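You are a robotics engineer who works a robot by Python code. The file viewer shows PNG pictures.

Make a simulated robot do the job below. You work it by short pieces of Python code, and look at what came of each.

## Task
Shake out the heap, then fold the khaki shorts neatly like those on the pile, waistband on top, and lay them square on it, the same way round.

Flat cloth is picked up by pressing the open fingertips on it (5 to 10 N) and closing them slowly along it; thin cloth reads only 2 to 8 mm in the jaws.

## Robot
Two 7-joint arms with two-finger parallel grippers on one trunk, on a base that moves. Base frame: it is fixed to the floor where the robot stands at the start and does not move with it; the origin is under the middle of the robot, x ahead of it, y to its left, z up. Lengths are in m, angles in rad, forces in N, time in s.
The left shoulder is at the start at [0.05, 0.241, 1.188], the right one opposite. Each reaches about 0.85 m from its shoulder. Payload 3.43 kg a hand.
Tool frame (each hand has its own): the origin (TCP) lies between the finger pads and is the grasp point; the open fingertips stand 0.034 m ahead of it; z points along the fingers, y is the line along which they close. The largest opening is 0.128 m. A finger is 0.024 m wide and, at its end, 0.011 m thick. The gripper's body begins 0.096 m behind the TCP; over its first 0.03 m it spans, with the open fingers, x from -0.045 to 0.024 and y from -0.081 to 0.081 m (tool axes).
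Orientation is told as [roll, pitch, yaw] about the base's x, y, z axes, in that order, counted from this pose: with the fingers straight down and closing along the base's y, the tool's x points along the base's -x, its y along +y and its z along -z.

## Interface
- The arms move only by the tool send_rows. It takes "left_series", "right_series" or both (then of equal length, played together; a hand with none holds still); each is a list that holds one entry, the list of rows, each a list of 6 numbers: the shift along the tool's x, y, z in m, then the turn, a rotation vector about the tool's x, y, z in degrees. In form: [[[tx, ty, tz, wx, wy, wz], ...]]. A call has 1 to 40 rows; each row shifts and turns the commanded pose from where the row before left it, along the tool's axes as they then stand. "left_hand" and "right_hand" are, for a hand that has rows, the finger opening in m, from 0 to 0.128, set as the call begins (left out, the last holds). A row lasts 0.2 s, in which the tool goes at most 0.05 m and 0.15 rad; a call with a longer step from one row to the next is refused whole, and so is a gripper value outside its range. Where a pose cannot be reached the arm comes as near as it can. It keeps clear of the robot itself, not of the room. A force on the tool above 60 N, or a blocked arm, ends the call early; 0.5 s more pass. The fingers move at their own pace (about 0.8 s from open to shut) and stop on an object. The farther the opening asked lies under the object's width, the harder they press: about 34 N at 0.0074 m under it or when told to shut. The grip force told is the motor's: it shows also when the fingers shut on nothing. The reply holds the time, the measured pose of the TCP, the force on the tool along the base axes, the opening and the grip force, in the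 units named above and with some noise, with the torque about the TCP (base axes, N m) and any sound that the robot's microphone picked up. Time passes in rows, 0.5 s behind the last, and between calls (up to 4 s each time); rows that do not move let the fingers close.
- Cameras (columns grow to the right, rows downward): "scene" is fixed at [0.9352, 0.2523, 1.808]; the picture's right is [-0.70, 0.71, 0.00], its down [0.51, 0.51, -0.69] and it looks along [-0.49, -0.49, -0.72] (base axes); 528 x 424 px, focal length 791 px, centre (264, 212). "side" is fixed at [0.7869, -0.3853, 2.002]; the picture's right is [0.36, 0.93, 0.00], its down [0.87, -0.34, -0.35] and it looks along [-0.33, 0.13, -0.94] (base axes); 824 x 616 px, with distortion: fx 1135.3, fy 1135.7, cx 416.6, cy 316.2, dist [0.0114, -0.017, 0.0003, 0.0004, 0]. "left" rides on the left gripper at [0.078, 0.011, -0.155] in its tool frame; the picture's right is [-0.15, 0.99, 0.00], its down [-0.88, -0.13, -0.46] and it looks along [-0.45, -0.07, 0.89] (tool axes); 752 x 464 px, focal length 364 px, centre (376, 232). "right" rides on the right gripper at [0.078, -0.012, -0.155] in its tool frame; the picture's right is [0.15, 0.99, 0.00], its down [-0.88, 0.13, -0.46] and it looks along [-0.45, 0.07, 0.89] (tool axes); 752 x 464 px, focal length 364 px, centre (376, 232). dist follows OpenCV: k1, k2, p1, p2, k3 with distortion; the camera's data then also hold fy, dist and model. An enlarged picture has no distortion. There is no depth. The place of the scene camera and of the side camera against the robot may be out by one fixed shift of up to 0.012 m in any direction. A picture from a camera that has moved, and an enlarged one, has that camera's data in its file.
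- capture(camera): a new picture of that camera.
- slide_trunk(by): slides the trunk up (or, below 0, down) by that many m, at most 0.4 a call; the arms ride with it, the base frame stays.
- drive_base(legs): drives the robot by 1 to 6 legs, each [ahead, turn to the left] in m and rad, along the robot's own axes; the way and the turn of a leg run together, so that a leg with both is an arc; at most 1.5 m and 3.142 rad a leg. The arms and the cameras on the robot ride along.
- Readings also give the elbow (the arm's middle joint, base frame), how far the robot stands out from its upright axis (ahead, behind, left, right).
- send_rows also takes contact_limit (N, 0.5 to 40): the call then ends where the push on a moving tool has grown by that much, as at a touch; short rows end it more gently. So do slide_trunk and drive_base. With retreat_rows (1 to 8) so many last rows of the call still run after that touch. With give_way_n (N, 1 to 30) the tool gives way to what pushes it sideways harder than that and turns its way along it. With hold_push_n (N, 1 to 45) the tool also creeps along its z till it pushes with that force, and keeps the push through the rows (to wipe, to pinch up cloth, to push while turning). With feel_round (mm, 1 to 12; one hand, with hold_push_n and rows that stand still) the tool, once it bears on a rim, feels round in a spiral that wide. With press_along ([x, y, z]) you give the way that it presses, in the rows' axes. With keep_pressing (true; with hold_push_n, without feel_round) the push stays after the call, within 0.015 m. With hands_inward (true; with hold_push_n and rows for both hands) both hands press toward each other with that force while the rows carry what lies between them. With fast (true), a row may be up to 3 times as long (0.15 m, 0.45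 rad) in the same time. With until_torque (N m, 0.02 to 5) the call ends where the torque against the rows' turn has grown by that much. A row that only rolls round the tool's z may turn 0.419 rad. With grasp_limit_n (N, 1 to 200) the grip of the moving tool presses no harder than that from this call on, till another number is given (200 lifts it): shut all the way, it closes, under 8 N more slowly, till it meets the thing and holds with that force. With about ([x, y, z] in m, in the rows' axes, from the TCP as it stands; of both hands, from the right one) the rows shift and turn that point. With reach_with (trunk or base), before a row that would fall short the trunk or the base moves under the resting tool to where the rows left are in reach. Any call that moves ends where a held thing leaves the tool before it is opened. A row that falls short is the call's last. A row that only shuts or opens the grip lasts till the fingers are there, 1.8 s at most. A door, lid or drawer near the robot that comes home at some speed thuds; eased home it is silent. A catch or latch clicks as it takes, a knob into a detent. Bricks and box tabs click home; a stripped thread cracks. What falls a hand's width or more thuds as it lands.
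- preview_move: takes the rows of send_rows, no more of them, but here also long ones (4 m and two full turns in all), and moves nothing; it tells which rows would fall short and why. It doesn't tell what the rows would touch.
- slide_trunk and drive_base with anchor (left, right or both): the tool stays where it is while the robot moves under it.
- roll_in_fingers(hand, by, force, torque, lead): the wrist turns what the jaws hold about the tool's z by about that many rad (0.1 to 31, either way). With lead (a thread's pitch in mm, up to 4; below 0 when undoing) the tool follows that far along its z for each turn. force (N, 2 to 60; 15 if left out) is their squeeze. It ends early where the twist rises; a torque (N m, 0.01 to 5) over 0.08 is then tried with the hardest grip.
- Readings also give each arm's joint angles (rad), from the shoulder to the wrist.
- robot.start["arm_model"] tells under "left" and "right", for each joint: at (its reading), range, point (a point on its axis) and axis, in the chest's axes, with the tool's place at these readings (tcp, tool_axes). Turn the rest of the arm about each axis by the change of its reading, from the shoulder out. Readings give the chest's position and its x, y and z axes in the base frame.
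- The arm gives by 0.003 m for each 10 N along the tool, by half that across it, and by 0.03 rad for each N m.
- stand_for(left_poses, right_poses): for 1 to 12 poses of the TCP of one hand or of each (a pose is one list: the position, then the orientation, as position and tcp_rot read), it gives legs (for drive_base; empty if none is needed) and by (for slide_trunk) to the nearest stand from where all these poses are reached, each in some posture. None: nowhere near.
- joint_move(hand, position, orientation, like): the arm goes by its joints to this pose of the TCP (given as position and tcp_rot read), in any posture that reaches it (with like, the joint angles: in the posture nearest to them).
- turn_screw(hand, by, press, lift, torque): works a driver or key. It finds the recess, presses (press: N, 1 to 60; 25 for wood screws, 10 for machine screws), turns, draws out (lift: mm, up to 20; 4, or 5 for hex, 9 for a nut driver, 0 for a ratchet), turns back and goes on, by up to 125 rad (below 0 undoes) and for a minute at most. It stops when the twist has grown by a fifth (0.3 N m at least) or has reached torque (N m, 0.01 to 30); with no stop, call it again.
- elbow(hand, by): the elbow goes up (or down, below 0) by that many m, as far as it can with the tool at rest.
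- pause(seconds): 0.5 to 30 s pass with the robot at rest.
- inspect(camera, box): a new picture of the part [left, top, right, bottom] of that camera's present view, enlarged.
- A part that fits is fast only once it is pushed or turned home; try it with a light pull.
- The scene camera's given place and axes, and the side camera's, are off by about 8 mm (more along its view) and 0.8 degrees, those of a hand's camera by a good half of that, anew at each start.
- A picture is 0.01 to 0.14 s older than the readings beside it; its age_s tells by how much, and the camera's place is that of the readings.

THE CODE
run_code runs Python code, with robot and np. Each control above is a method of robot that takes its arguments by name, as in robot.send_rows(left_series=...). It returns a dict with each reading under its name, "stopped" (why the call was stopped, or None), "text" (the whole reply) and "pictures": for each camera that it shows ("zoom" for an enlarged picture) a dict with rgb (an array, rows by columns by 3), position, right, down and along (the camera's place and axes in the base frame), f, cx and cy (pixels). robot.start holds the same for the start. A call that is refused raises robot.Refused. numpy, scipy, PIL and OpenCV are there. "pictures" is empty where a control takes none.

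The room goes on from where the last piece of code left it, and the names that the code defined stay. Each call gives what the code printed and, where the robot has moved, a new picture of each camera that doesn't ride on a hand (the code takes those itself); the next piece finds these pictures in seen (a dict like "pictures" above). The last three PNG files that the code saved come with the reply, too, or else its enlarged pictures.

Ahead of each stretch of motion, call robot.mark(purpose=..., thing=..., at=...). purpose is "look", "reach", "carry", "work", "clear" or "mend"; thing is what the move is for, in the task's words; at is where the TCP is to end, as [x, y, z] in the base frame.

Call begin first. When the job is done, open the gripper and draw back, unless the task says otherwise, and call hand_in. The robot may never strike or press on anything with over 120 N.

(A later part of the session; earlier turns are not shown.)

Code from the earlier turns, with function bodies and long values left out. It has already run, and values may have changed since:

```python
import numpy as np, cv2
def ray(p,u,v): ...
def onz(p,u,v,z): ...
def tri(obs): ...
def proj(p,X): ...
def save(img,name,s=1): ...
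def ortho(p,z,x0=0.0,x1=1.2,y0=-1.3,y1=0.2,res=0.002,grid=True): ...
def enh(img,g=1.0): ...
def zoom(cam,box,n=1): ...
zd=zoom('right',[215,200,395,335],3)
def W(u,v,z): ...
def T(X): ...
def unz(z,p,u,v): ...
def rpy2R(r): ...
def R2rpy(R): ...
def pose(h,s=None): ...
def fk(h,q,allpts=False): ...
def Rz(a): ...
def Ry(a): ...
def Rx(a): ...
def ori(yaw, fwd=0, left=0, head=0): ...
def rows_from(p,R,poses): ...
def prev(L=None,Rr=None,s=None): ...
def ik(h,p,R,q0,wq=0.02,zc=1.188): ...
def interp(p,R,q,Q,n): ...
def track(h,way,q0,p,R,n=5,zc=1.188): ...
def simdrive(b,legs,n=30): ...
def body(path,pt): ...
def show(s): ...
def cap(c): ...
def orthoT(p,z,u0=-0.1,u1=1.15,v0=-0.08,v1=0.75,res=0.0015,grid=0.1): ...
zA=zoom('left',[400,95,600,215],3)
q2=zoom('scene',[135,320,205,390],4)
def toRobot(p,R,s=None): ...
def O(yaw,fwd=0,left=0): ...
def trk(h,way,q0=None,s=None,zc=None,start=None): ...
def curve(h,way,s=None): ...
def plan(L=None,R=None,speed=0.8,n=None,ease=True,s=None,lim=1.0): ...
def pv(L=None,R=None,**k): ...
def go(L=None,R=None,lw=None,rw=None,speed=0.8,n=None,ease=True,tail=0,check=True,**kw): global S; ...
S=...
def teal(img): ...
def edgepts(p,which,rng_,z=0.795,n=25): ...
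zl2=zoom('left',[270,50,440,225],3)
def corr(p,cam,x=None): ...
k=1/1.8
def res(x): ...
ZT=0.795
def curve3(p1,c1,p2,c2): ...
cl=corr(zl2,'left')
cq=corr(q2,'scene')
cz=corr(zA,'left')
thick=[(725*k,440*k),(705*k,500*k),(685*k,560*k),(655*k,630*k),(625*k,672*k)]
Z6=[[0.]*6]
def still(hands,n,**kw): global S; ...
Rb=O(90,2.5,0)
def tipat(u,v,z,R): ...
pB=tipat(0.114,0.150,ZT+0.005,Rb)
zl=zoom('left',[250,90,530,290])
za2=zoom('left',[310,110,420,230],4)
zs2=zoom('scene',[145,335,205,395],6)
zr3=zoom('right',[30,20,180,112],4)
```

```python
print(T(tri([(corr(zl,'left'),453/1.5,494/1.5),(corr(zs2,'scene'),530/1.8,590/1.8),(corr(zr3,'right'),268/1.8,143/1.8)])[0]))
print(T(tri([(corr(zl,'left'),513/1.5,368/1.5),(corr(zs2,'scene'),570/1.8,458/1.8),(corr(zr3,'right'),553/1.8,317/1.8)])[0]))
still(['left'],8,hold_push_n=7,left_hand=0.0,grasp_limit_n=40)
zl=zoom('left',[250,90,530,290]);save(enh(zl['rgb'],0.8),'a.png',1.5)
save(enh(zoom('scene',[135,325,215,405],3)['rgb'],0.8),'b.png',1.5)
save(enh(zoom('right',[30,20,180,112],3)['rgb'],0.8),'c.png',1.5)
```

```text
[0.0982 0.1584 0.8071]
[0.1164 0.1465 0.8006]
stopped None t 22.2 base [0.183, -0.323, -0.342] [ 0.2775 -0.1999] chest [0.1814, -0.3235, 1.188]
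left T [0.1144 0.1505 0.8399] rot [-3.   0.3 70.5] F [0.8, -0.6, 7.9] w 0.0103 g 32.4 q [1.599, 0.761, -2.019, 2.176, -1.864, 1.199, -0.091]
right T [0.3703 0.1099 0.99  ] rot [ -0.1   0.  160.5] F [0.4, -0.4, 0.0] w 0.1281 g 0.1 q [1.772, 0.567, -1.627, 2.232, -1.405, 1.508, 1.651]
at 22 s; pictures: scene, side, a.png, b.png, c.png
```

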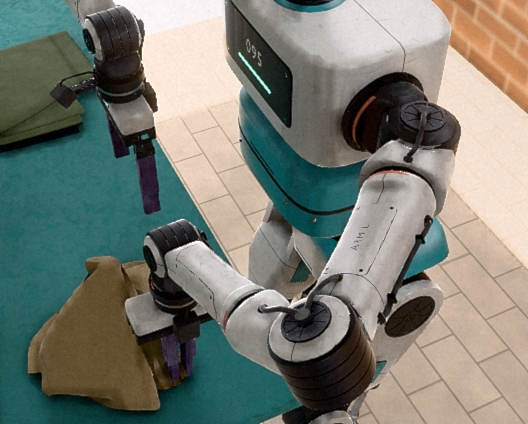

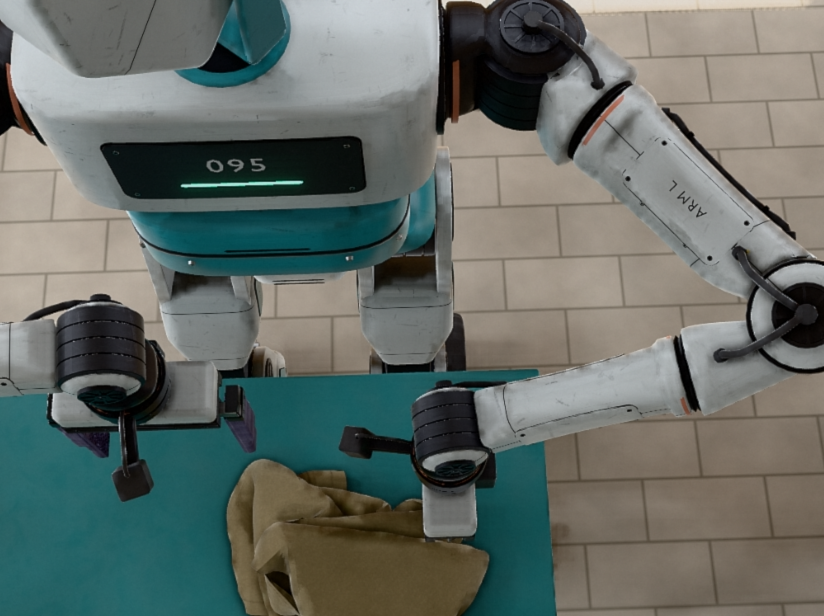

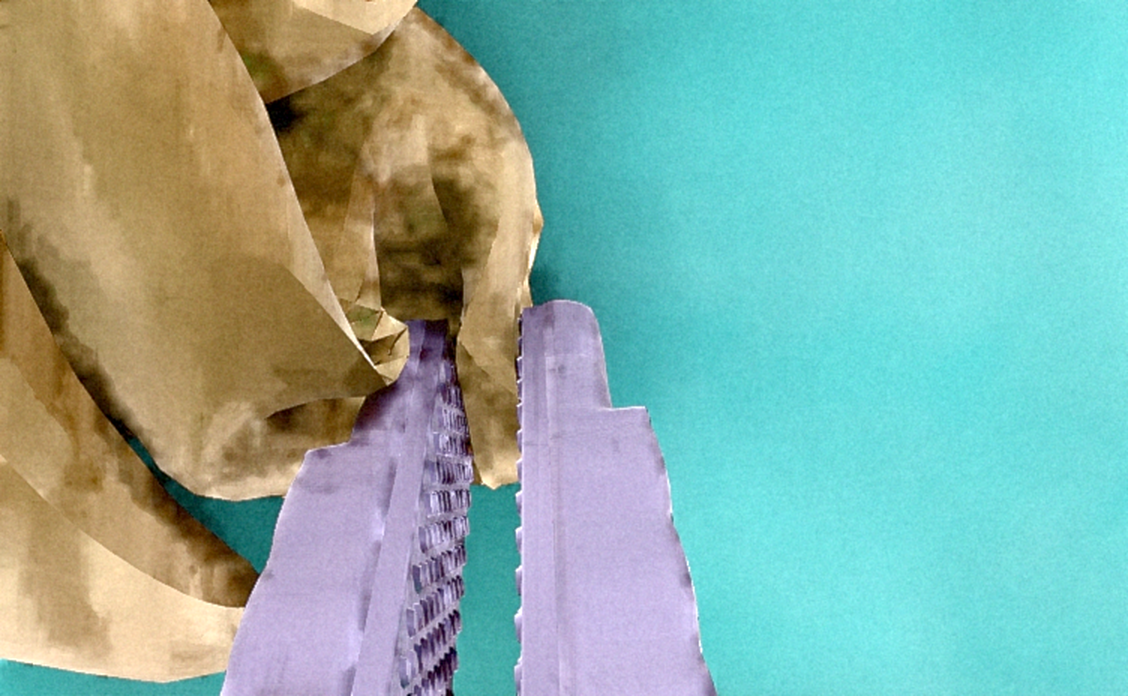

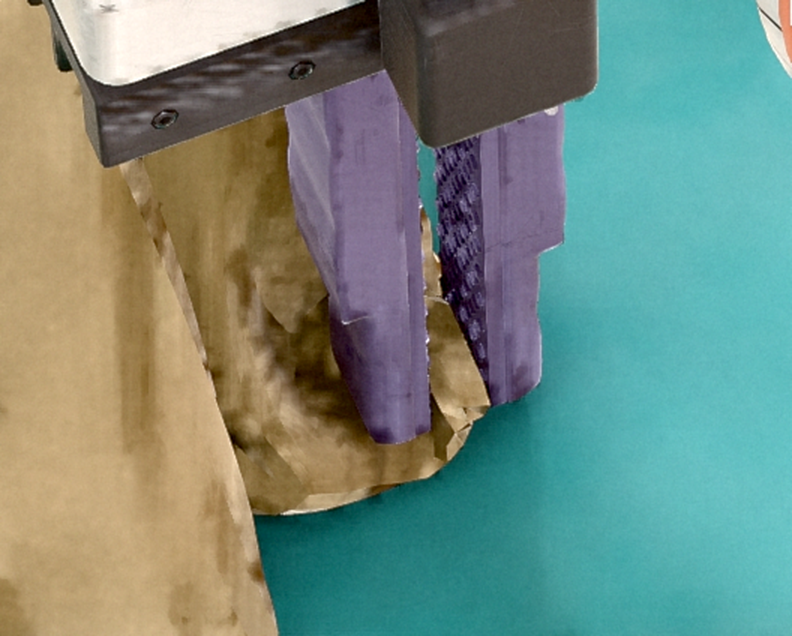

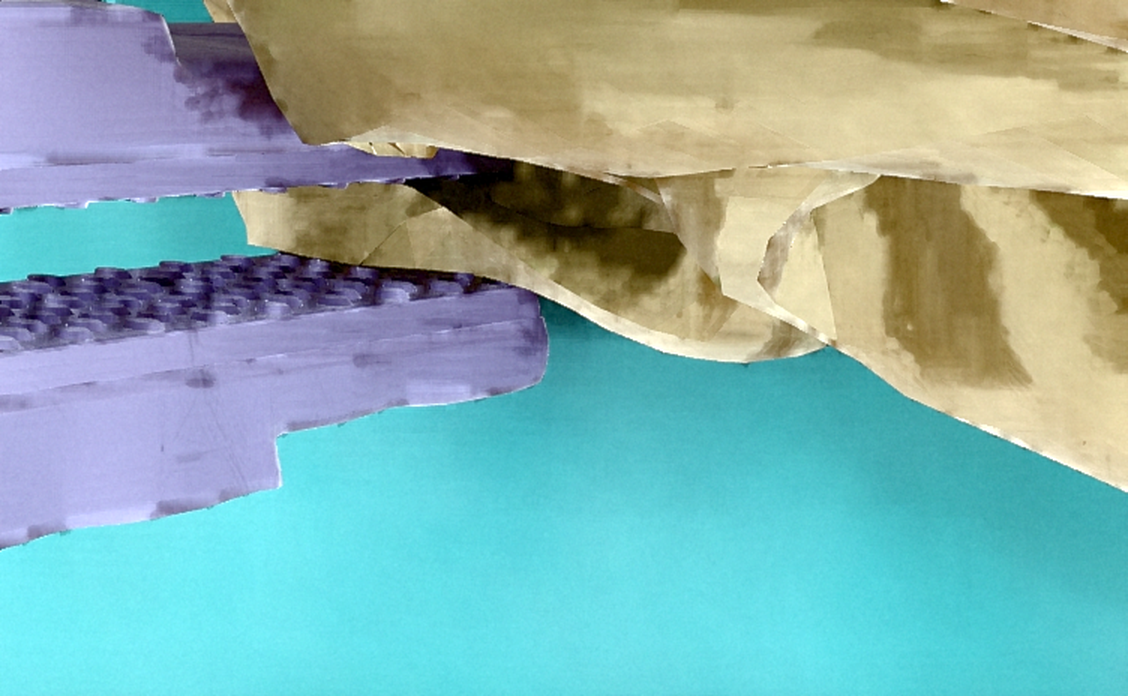

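```python
Ra=O(-180,0,-2.5)
robot.mark(purpose='reach',thing='other waistband corner of the khaki shorts',at=tipat(0.235,0.118,0.80,Ra).tolist())
RL=O(90,0,-25)
go(L=[(tipat(0.108,0.149,0.822,O(90,1,-12)),O(90,1,-12)),(tipat(0.095,0.145,0.838,RL),RL)],R=[(W(0.30,0.11,0.96),O(-180)),(tipat(0.236,0.112,0.865,Ra),Ra)],rw=0.056,n=8)
P3={c:cap(c) for c in ('left','right')}
save(P3['left']['rgb'],'l.png',1.5);save(P3['right']['rgb'],'r.png',1.5)
save(enh(zoom('scene',[110,250,240,410],3)['rgb'],0.8),'b.png',2)
```

```text
stopped None t 24.5 base [0.183, -0.323, -0.342] [ 0.2775 -0.1999] chest [0.1818, -0.3237, 1.1881]
left T [0.0804 0.1434 0.8668] rot [ 0.4 24.8 70.9] F [0.6, -1.4, -0.3] w 0.0053 g 34.1 q [1.555, 1.222, -1.95, 2.178, -1.51, 0.908, -0.71]
right T [0.2349 0.1126 0.8985] rot [  2.4  -0.2 160.5] F [-0.3, 0.0, 1.1] w 0.0559 g 0.2 q [1.609, 0.045, -1.775, 1.845, -1.576, 1.405, 1.792]
at 24 s; pictures: scene, side, l.png, r.png, b.png
```

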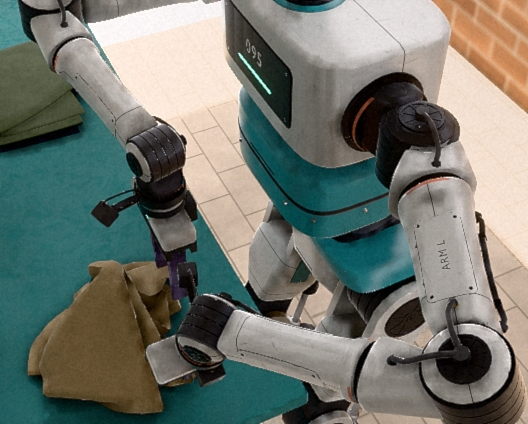

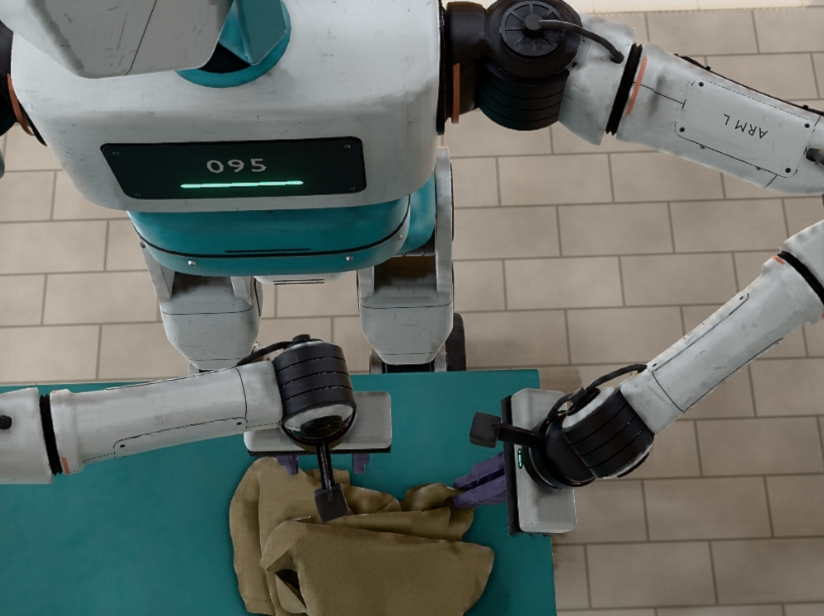

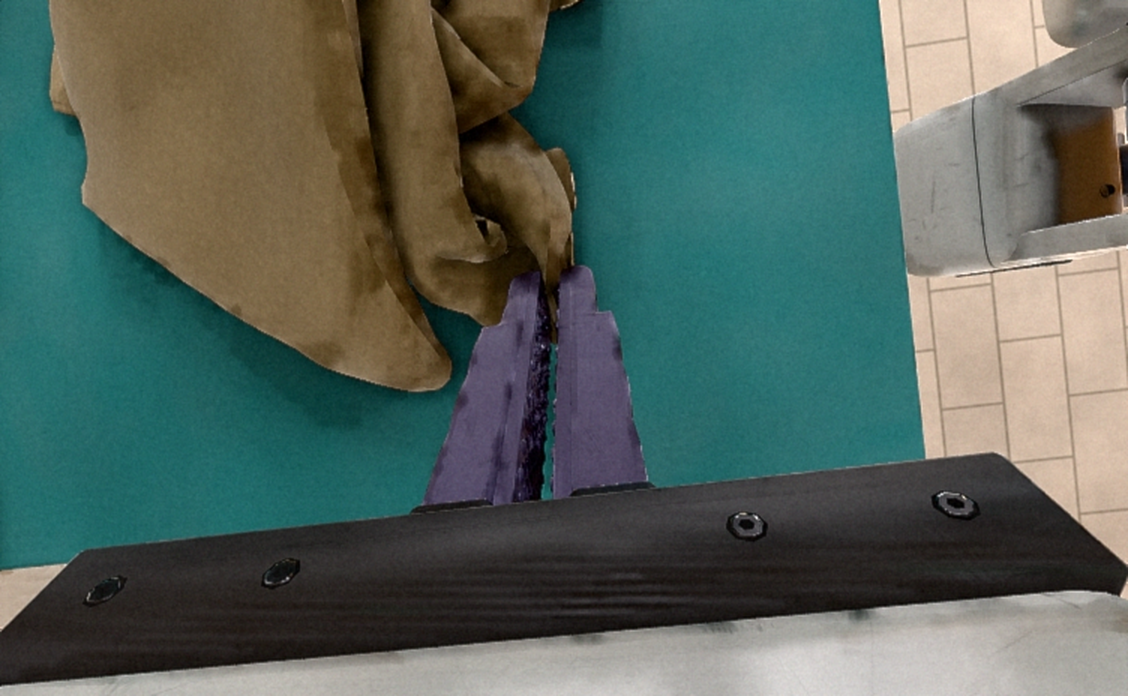

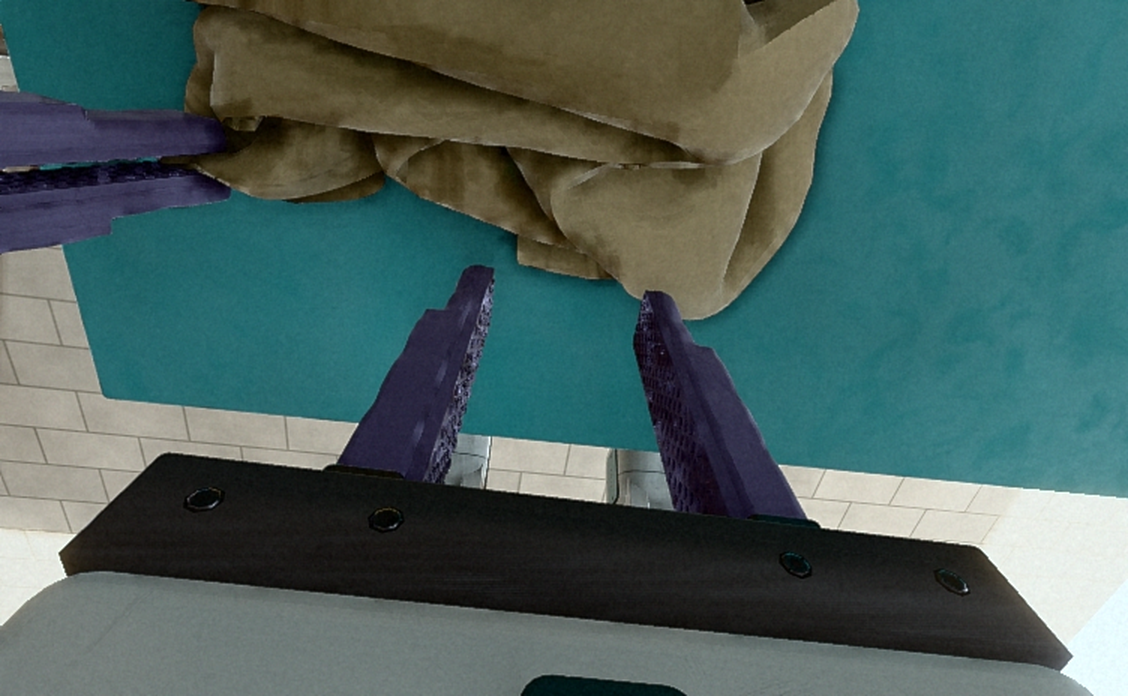

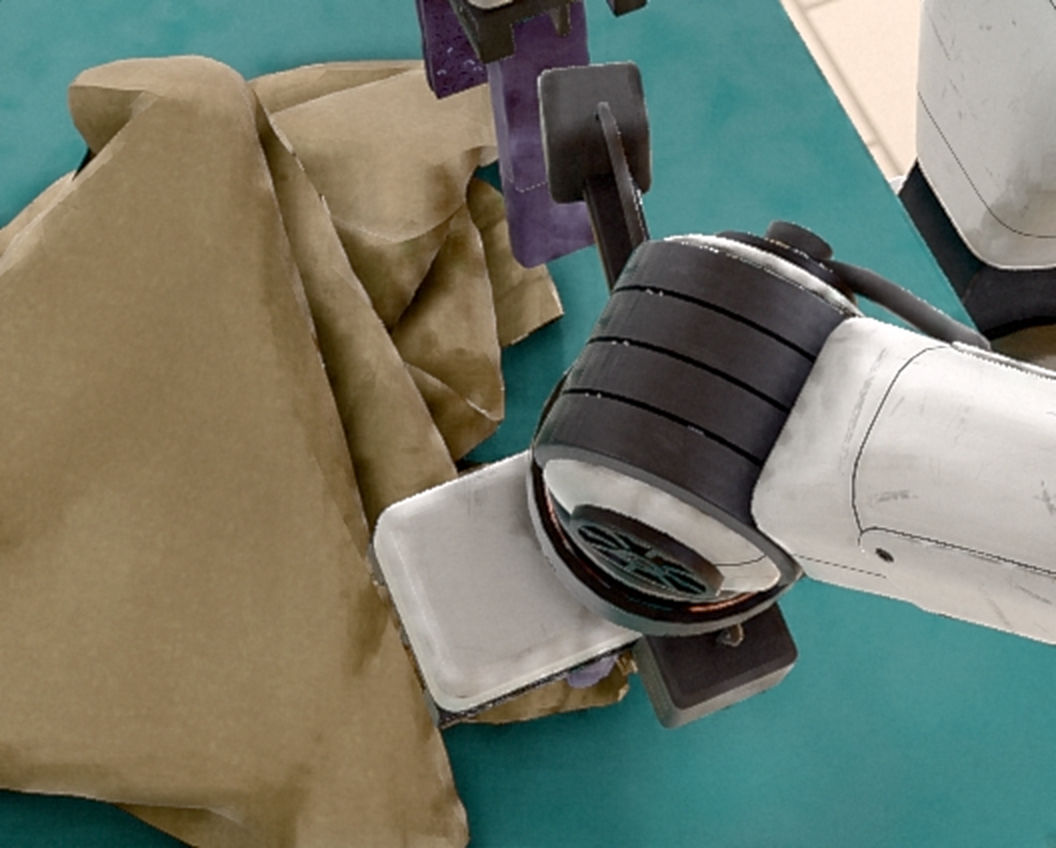

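```python
zr=zoom('right',[300,110,470,215],3);save(enh(zr['rgb'],0.8),'a.png',1.8)
zs=zoom('scene',[135,265,195,325],4);save(enh(zs['rgb'],0.8),'b.png',1.5)
zl=zoom('right',[90,50,270,160],3);save(enh(zl['rgb'],0.8),'c.png',1.8)
```

```text
at 24 s; pictures: a.png, b.png, c.png
```

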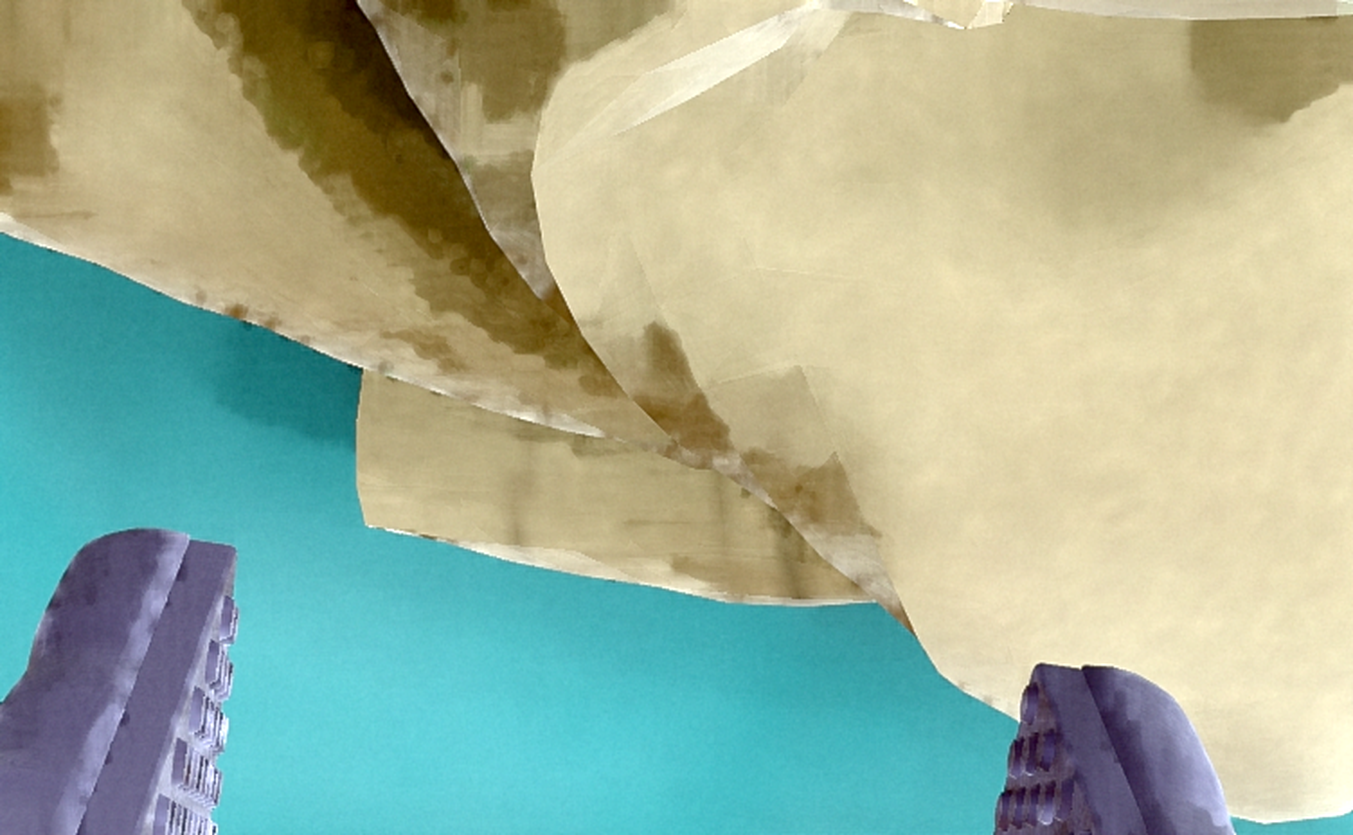

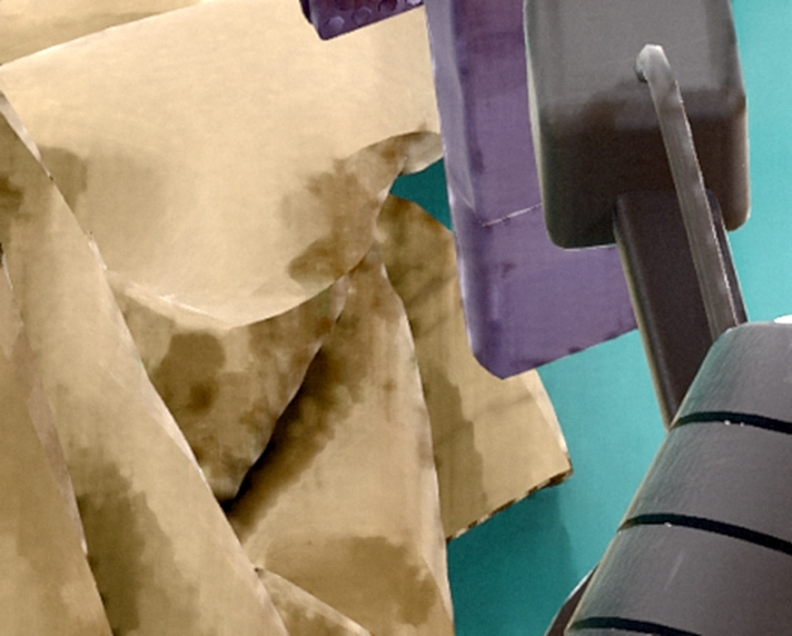

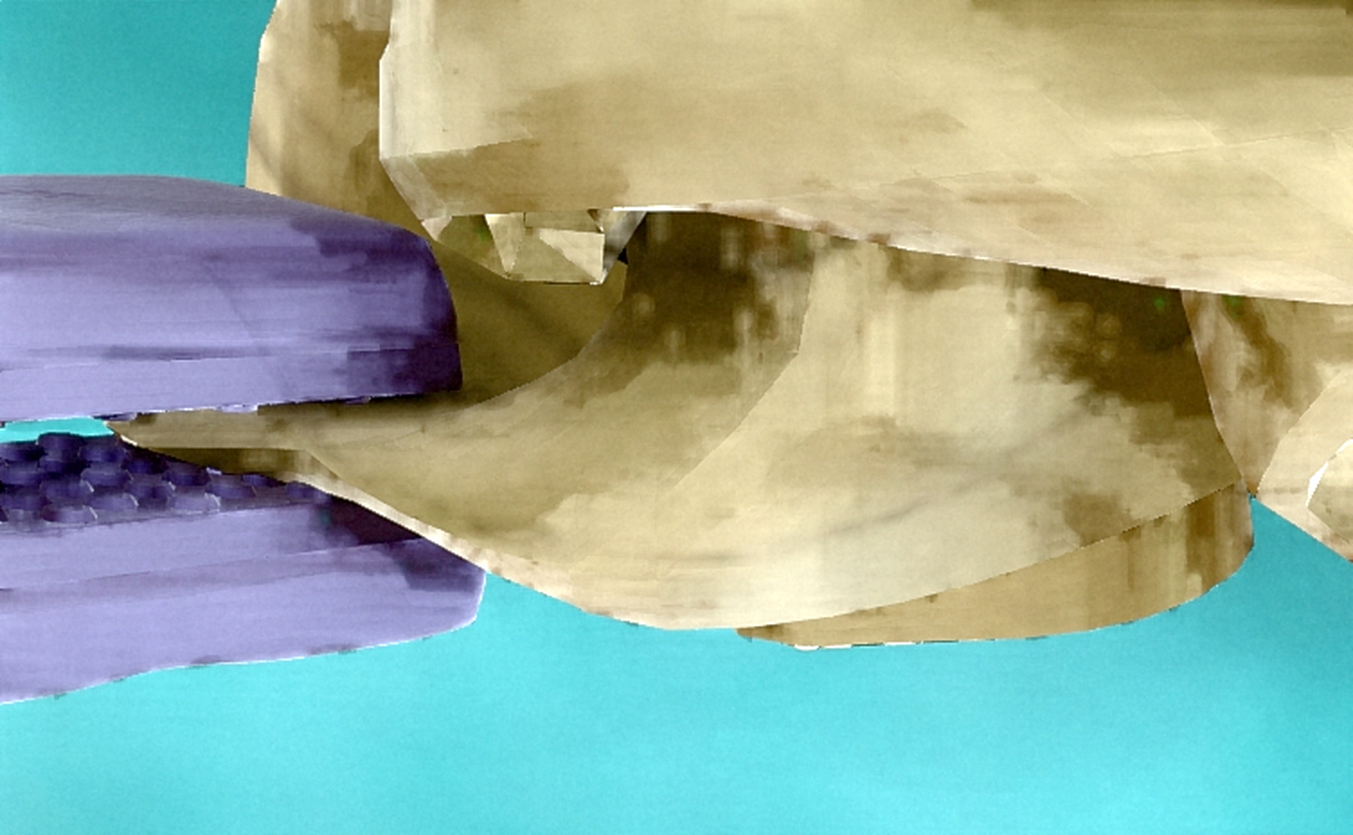

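```python
cr=corr(zr,'right');cs=corr(zs,'scene')
XA,e=tri([(cr,367*k,525*k),(cs,571/1.5,473/1.5)]);print(T(XA),e)
for u,v in ((367,525),(360,370),(520,562),(730,600),(800,602),(877,602)): print('A',T(onz(cr,u*k,v*k,XA[2]-0.002)))
print('mid edge');curve3(cr,[(100*k,265*k),(360*k,368*k),(600*k,435*k)],cs,np.array([(378,255),(405,310),(428,420),(440,520),(452,620)])/1.5)
print('bulge');curve3(cr,[(540*k,230*k),(600*k,360*k),(700*k,460*k),(800*k,540*k),(900*k,610*k),(945*k,675*k)],cs,np.array([(230,325),(300,310),(350,270),(375,235),(385,195),(400,176),(440,160)])/1.5)
```

```text
[0.2174 0.1067 0.8061] [np.float64(0.0002666738828233349), np.float64(0.00026667388282325676)]
A [0.2174 0.1063 0.8041]
A [0.2151 0.1204 0.8041]
A [0.2315 0.1047 0.8041]
A [0.2512 0.1037 0.8041]
A [0.2577 0.1043 0.8041]
A [0.2647 0.1053 0.8041]
mid edge
[0.1943 0.1333 0.8296] 0.0 168
[0.2151 0.1274 0.8275] 0.0 113
[0.2356 0.1225 0.8206] 0.0 74
bulge
[0.2263 0.1469 0.8557] 0.0 13
[0.2323 0.1364 0.848 ] 0.0001 44
[0.2418 0.1276 0.8404] 0.0 74
[0.2513 0.1208 0.8359] 0.0 113
[0.2615 0.1142 0.8307] 0.0 164
[0.2682 0.106  0.8227] 0.0 198
at 24 s; pictures: none, as the robot has not moved
```

```python
pA=tipat(0.228,0.113,0.805,Ra)
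robot.mark(purpose='reach',thing='other waistband corner of the khaki shorts',at=pA.tolist())
go(R=[(tipat(0.228,0.101,0.835,Ra),Ra),(tipat(0.228,0.106,0.814,Ra),Ra),(pA,Ra)],n=6)
still(['right'],4,hold_push_n=7,keep_pressing=True)
zr=zoom('right',[250,90,530,290]);save(enh(zr['rgb'],0.8),'a.png',1.5)
save(enh(zoom('left',[290,0,460,100],2)['rgb'],0.8),'b.png',1.2)
```

```text
stopped None t 26.2 base [0.183, -0.323, -0.342] [ 0.2775 -0.1999] chest [0.1817, -0.3234, 1.1882]
left T [0.0804 0.144  0.8667] rot [ 0.4 24.8 70.9] F [-0.1, -1.0, -0.8] w 0.0053 g 33.6 q [1.555, 1.218, -1.95, 2.176, -1.51, 0.908, -0.709]
right T [0.2261 0.1126 0.8397] rot [  2.7   0.2 160.4] F [-0.6, -1.0, 2.3] w 0.0559 g 0.1 q [1.51, -0.01, -1.878, 1.765, -1.688, 1.33, 1.799]
stopped None t 27.3 base [0.183, -0.323, -0.342] [ 0.2775 -0.1999] chest [0.1816, -0.3234, 1.1882]
left T [0.0804 0.1439 0.8668] rot [ 0.4 24.8 70.9] F [0.0, -1.1, -0.6] w 0.0053 g 34.0 q [1.555, 1.218, -1.95, 2.176, -1.51, 0.908, -0.709]
right T [0.2261 0.1131 0.8359] rot [  2.7   0.3 160.4] F [0.0, -1.6, 5.9] w 0.0559 g 0.0 q [1.503, -0.01, -1.885, 1.759, -1.696, 1.325, 1.798]
at 27 s; pictures: scene, side, a.png, b.png
```

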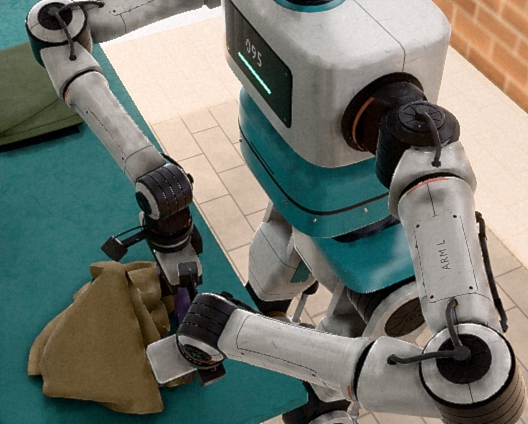

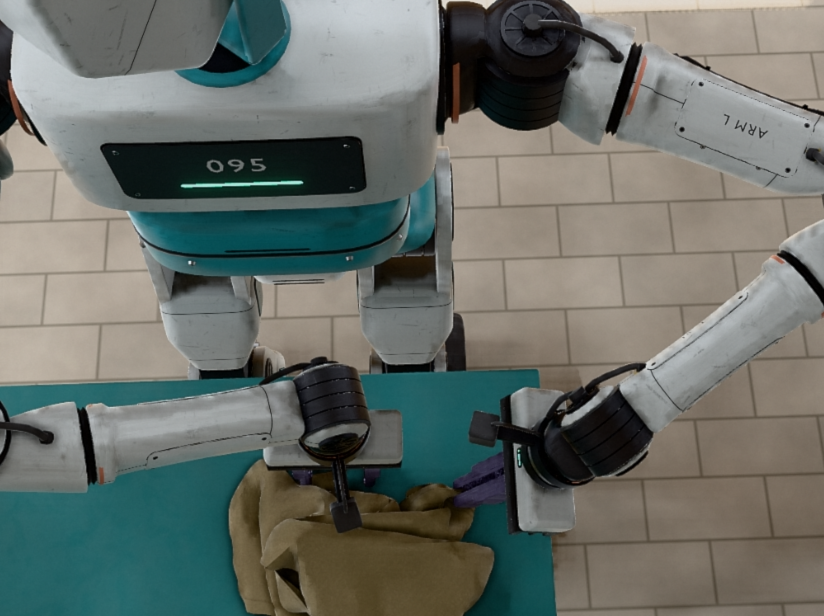

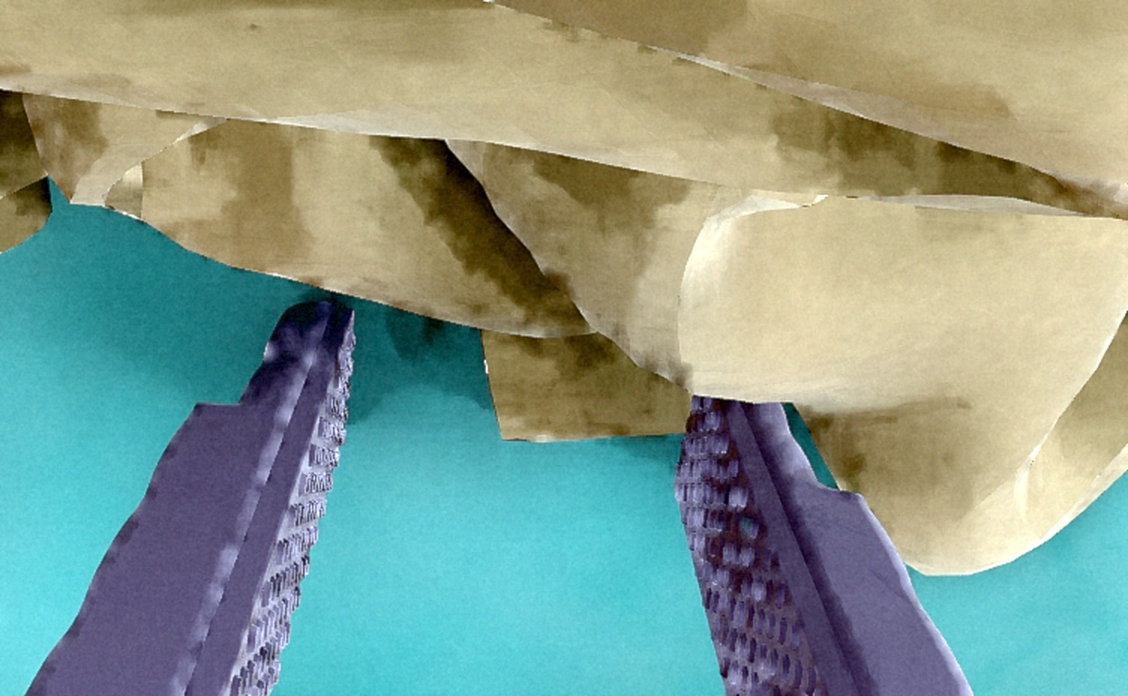

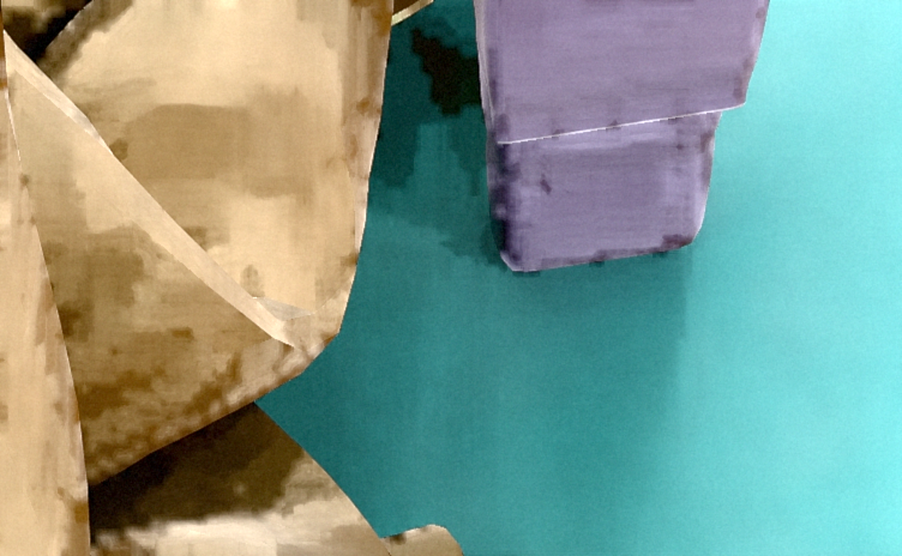

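```python
cr=corr(zr,'right')
for z in (0.801,0.808):
    print(z,[T(onz(cr,u/1.5,v/1.5,z))[:2].round(4).tolist() for u,v in ((502,440),(483,332),(685,433))])
p,R=pose('right');im=enh(zr['rgb'],0.8).copy()
for sy in (-1,1):
    q=[p+R@np.array([sx*0.012,sy*(0.028+t),0.034]) for sx,t in ((-1,0),(1,0),(1,0.011),(-1,0.011))]
    print([T(w).round(4).tolist() for w in q])
    cv2.polylines(im,[proj(cr,np.array(q)).astype(np.int32)],True,(255,0,0),1)
save(im,'a.png',1.5)
```

```text
0.801 [[0.226, 0.1053], [0.2203, 0.1238], [0.2564, 0.1105]]
0.808 [[0.2253, 0.1085], [0.2197, 0.1263], [0.2545, 0.1135]]
[[0.1997, 0.1013, 0.8006], [0.1998, 0.1253, 0.8007], [0.1888, 0.1254, 0.8002], [0.1887, 0.1014, 0.8]]
[[0.2557, 0.1012, 0.8032], [0.2557, 0.1252, 0.8033], [0.2667, 0.1251, 0.8038], [0.2667, 0.1011, 0.8037]]
at 27 s; pictures: a.png
```

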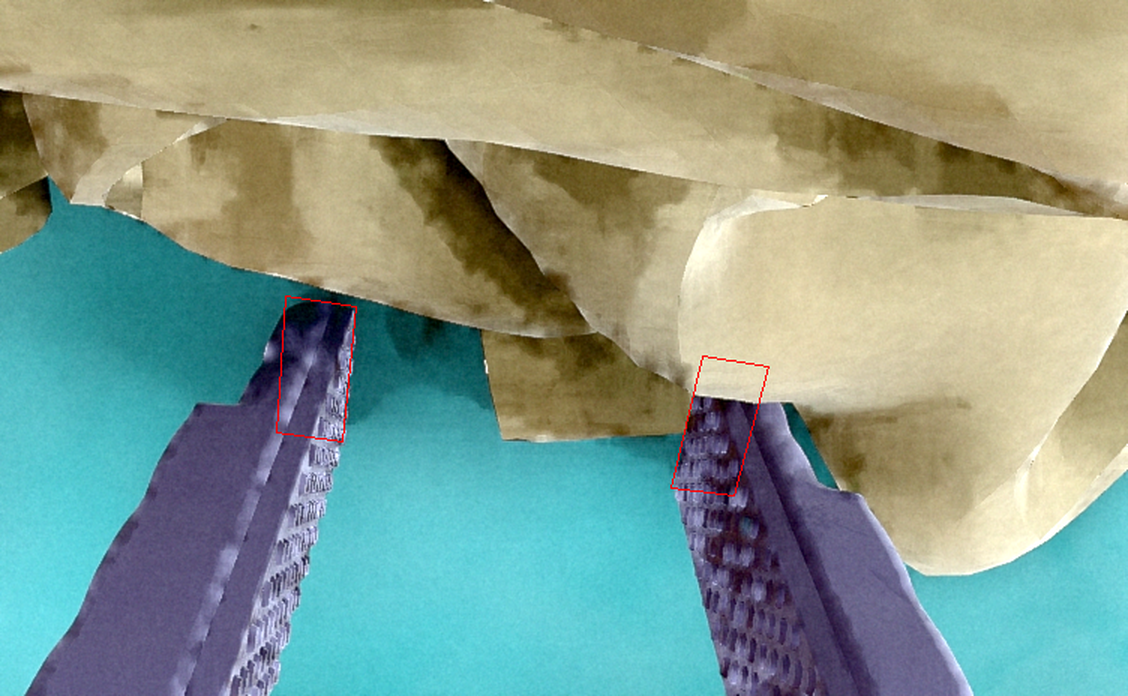

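```python
still(['right'],8,hold_push_n=7,right_hand=0.0,grasp_limit_n=40)
zr=zoom('right',[250,90,530,290]);save(enh(zr['rgb'],0.8),'a.png',1.5)
save(enh(zoom('left',[290,0,460,100],2)['rgb'],0.8),'b.png',1.2)
```

```text
stopped None t 29.6 base [0.183, -0.323, -0.342] [ 0.2775 -0.1999] chest [0.1814, -0.3234, 1.1882]
left T [0.0804 0.1437 0.8669] rot [ 0.4 24.8 70.9] F [0.2, -0.8, -0.6] w 0.0053 g 33.8 q [1.555, 1.218, -1.95, 2.176, -1.51, 0.908, -0.709]
right T [0.2261 0.113  0.8368] rot [  2.6   0.6 160.5] F [0.2, -0.7, 7.3] w 0.003 g 34.6 q [1.504, -0.01, -1.885, 1.765, -1.7, 1.325, 1.801]
at 30 s; pictures: scene, side, a.png, b.png
```

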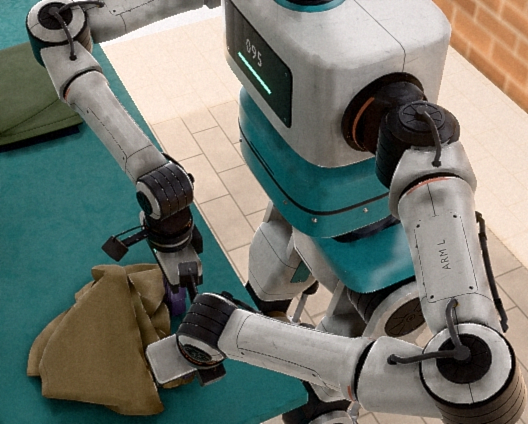

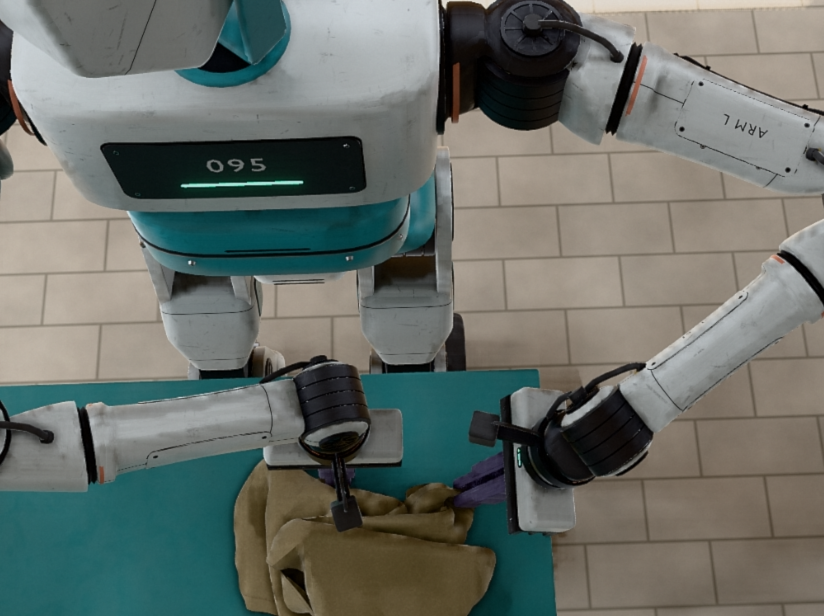

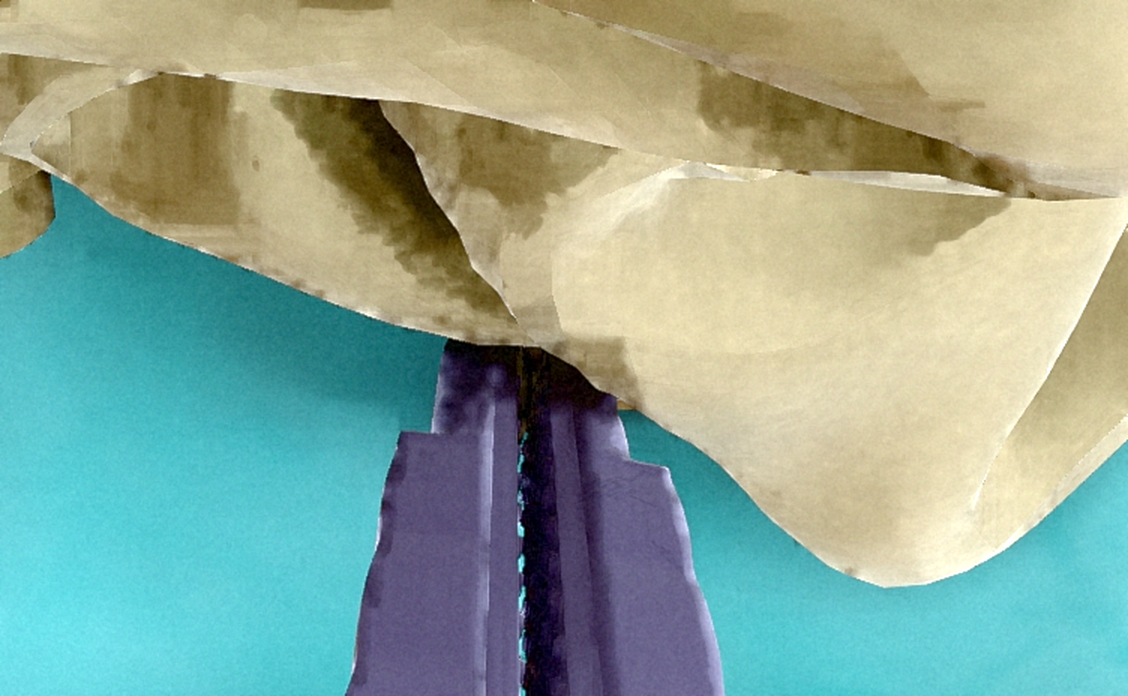

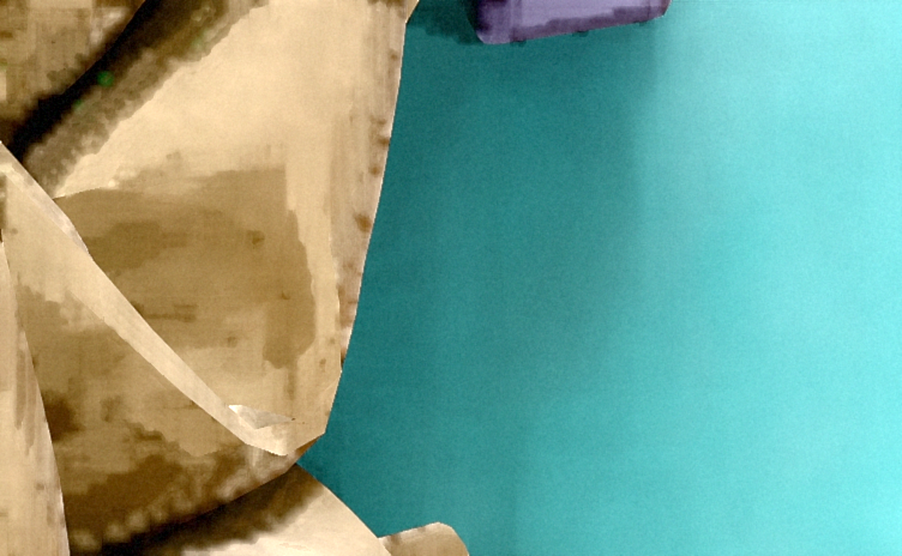

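```python
robot.mark(purpose='work',thing='shake out the heap (khaki shorts)',at=W(0.37,0.15,1.10).tolist())
go(L=[(W(0.085,0.135,0.92),O(90,0,-22)),(W(0.10,0.14,1.0),O(90,0,-18)),(W(0.12,0.15,1.10),O(90,0,-15))],
   R=[(W(0.24,0.10,0.90),O(-170,0,0)),(W(0.30,0.115,0.99),O(-135,0,5)),(W(0.365,0.15,1.10),O(-95,0,12))],speed=0.6)
P4={c:cap(c) for c in ('left','right')}
save(P4['left']['rgb'],'l.png',1.5);save(P4['right']['rgb'],'r.png',1.5)
```

```text
stopped None t 33.5 base [0.183, -0.323, -0.342] [ 0.2775 -0.1999] chest [0.1819, -0.3233, 1.189]
left T [0.1193 0.1493 1.0997] rot [-0.2 15.1 70.3] F [0.6, -0.8, -0.6] w 0.0053 g 33.8 q [2.056, 0.981, -1.63, 2.133, -1.059, 1.471, -0.393]
right T [0.3648 0.1523 1.0974] rot [  -1.5   11.5 -114.5] F [-0.5, -0.2, -1.1] w 0.003 g 34.2 q [1.796, 0.665, -1.34, 2.04, -1.201, 1.613, -0.047]
at 34 s; pictures: scene, side, l.png, r.png
```

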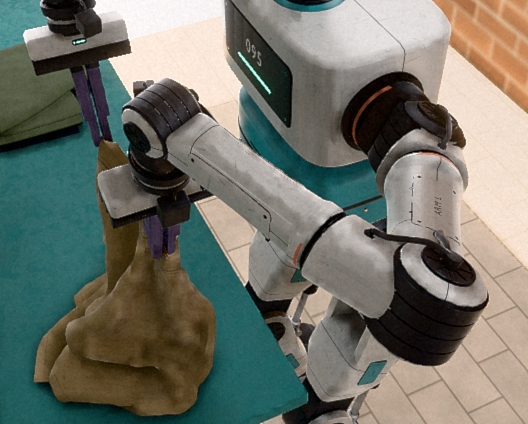

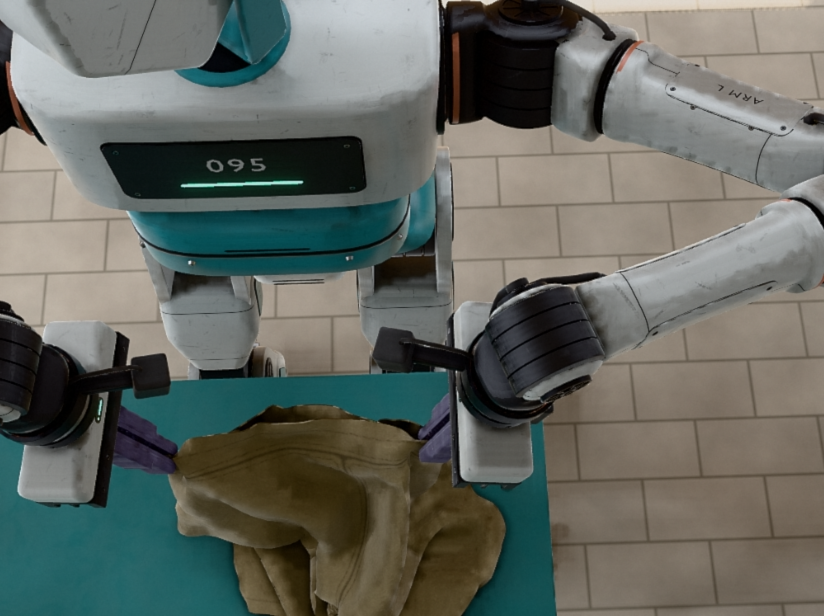

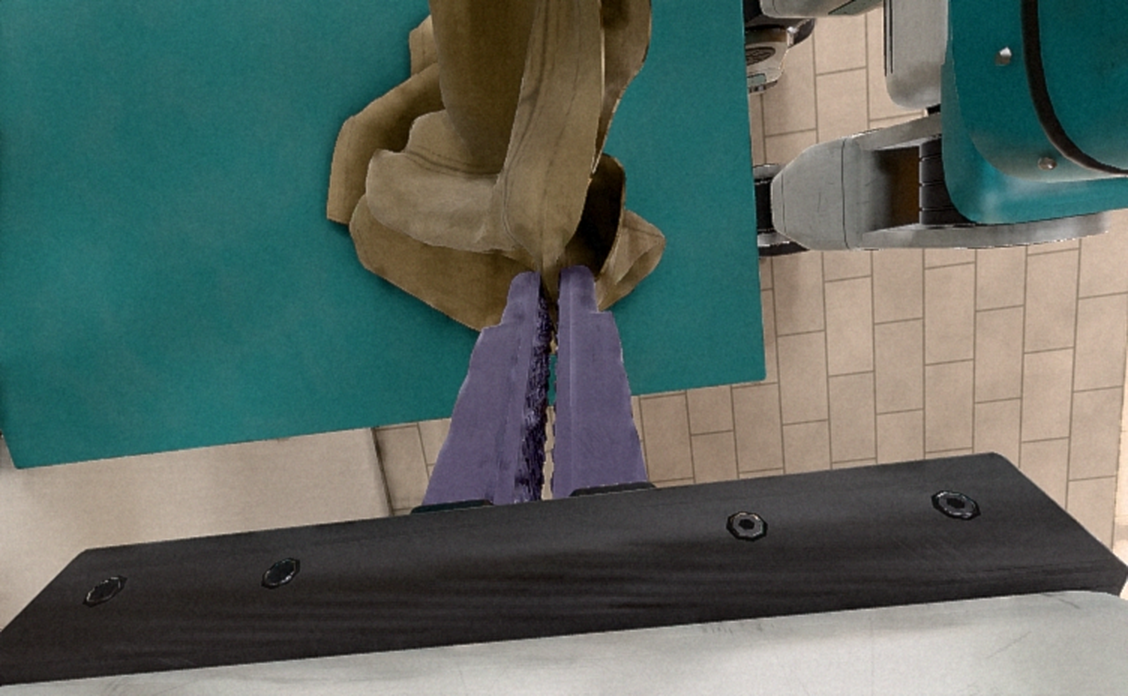

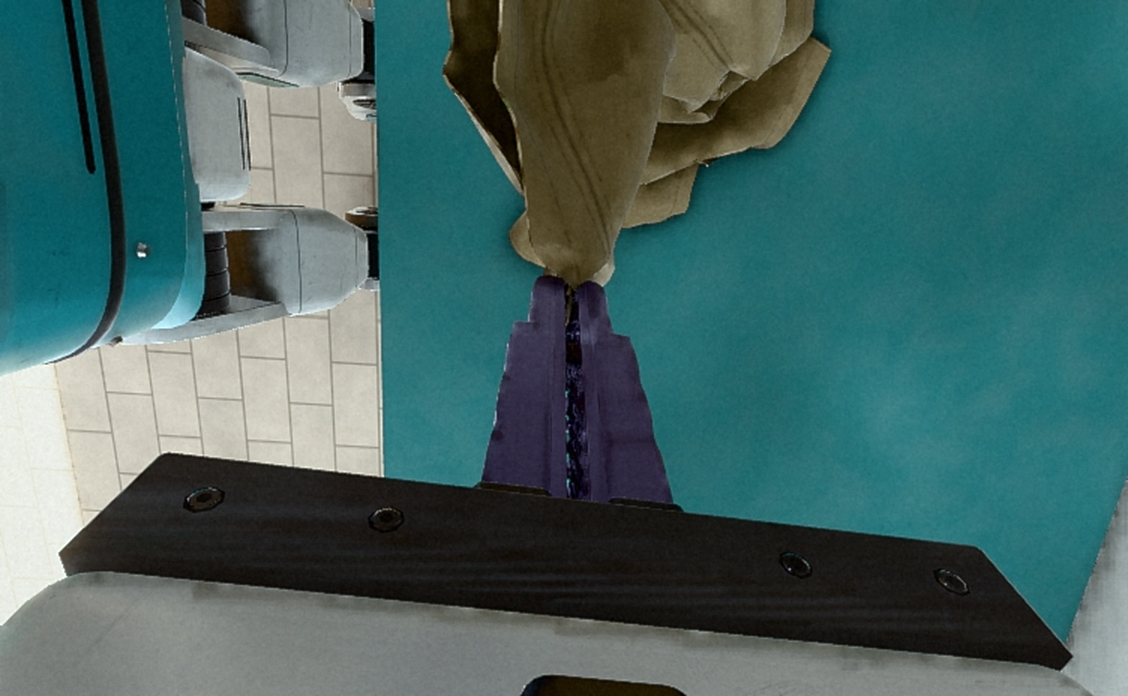

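```python
zs=zoom('side',[150,380,470,616],2);save(enh(zs['rgb'],0.8),'a.png',1.6)
zc=zoom('scene',[20,120,240,424],2);save(enh(zc['rgb'],0.8),'b.png',2)
zr=zoom('right',[270,0,520,230],2);zl=zoom('left',[230,0,480,230],2);save(np.hstack([enh(zr['rgb'],0.8),enh(zl['rgb'],0.8)]),'c.png',1.1)
```

```text
at 35 s; pictures: a.png, b.png, c.png
```

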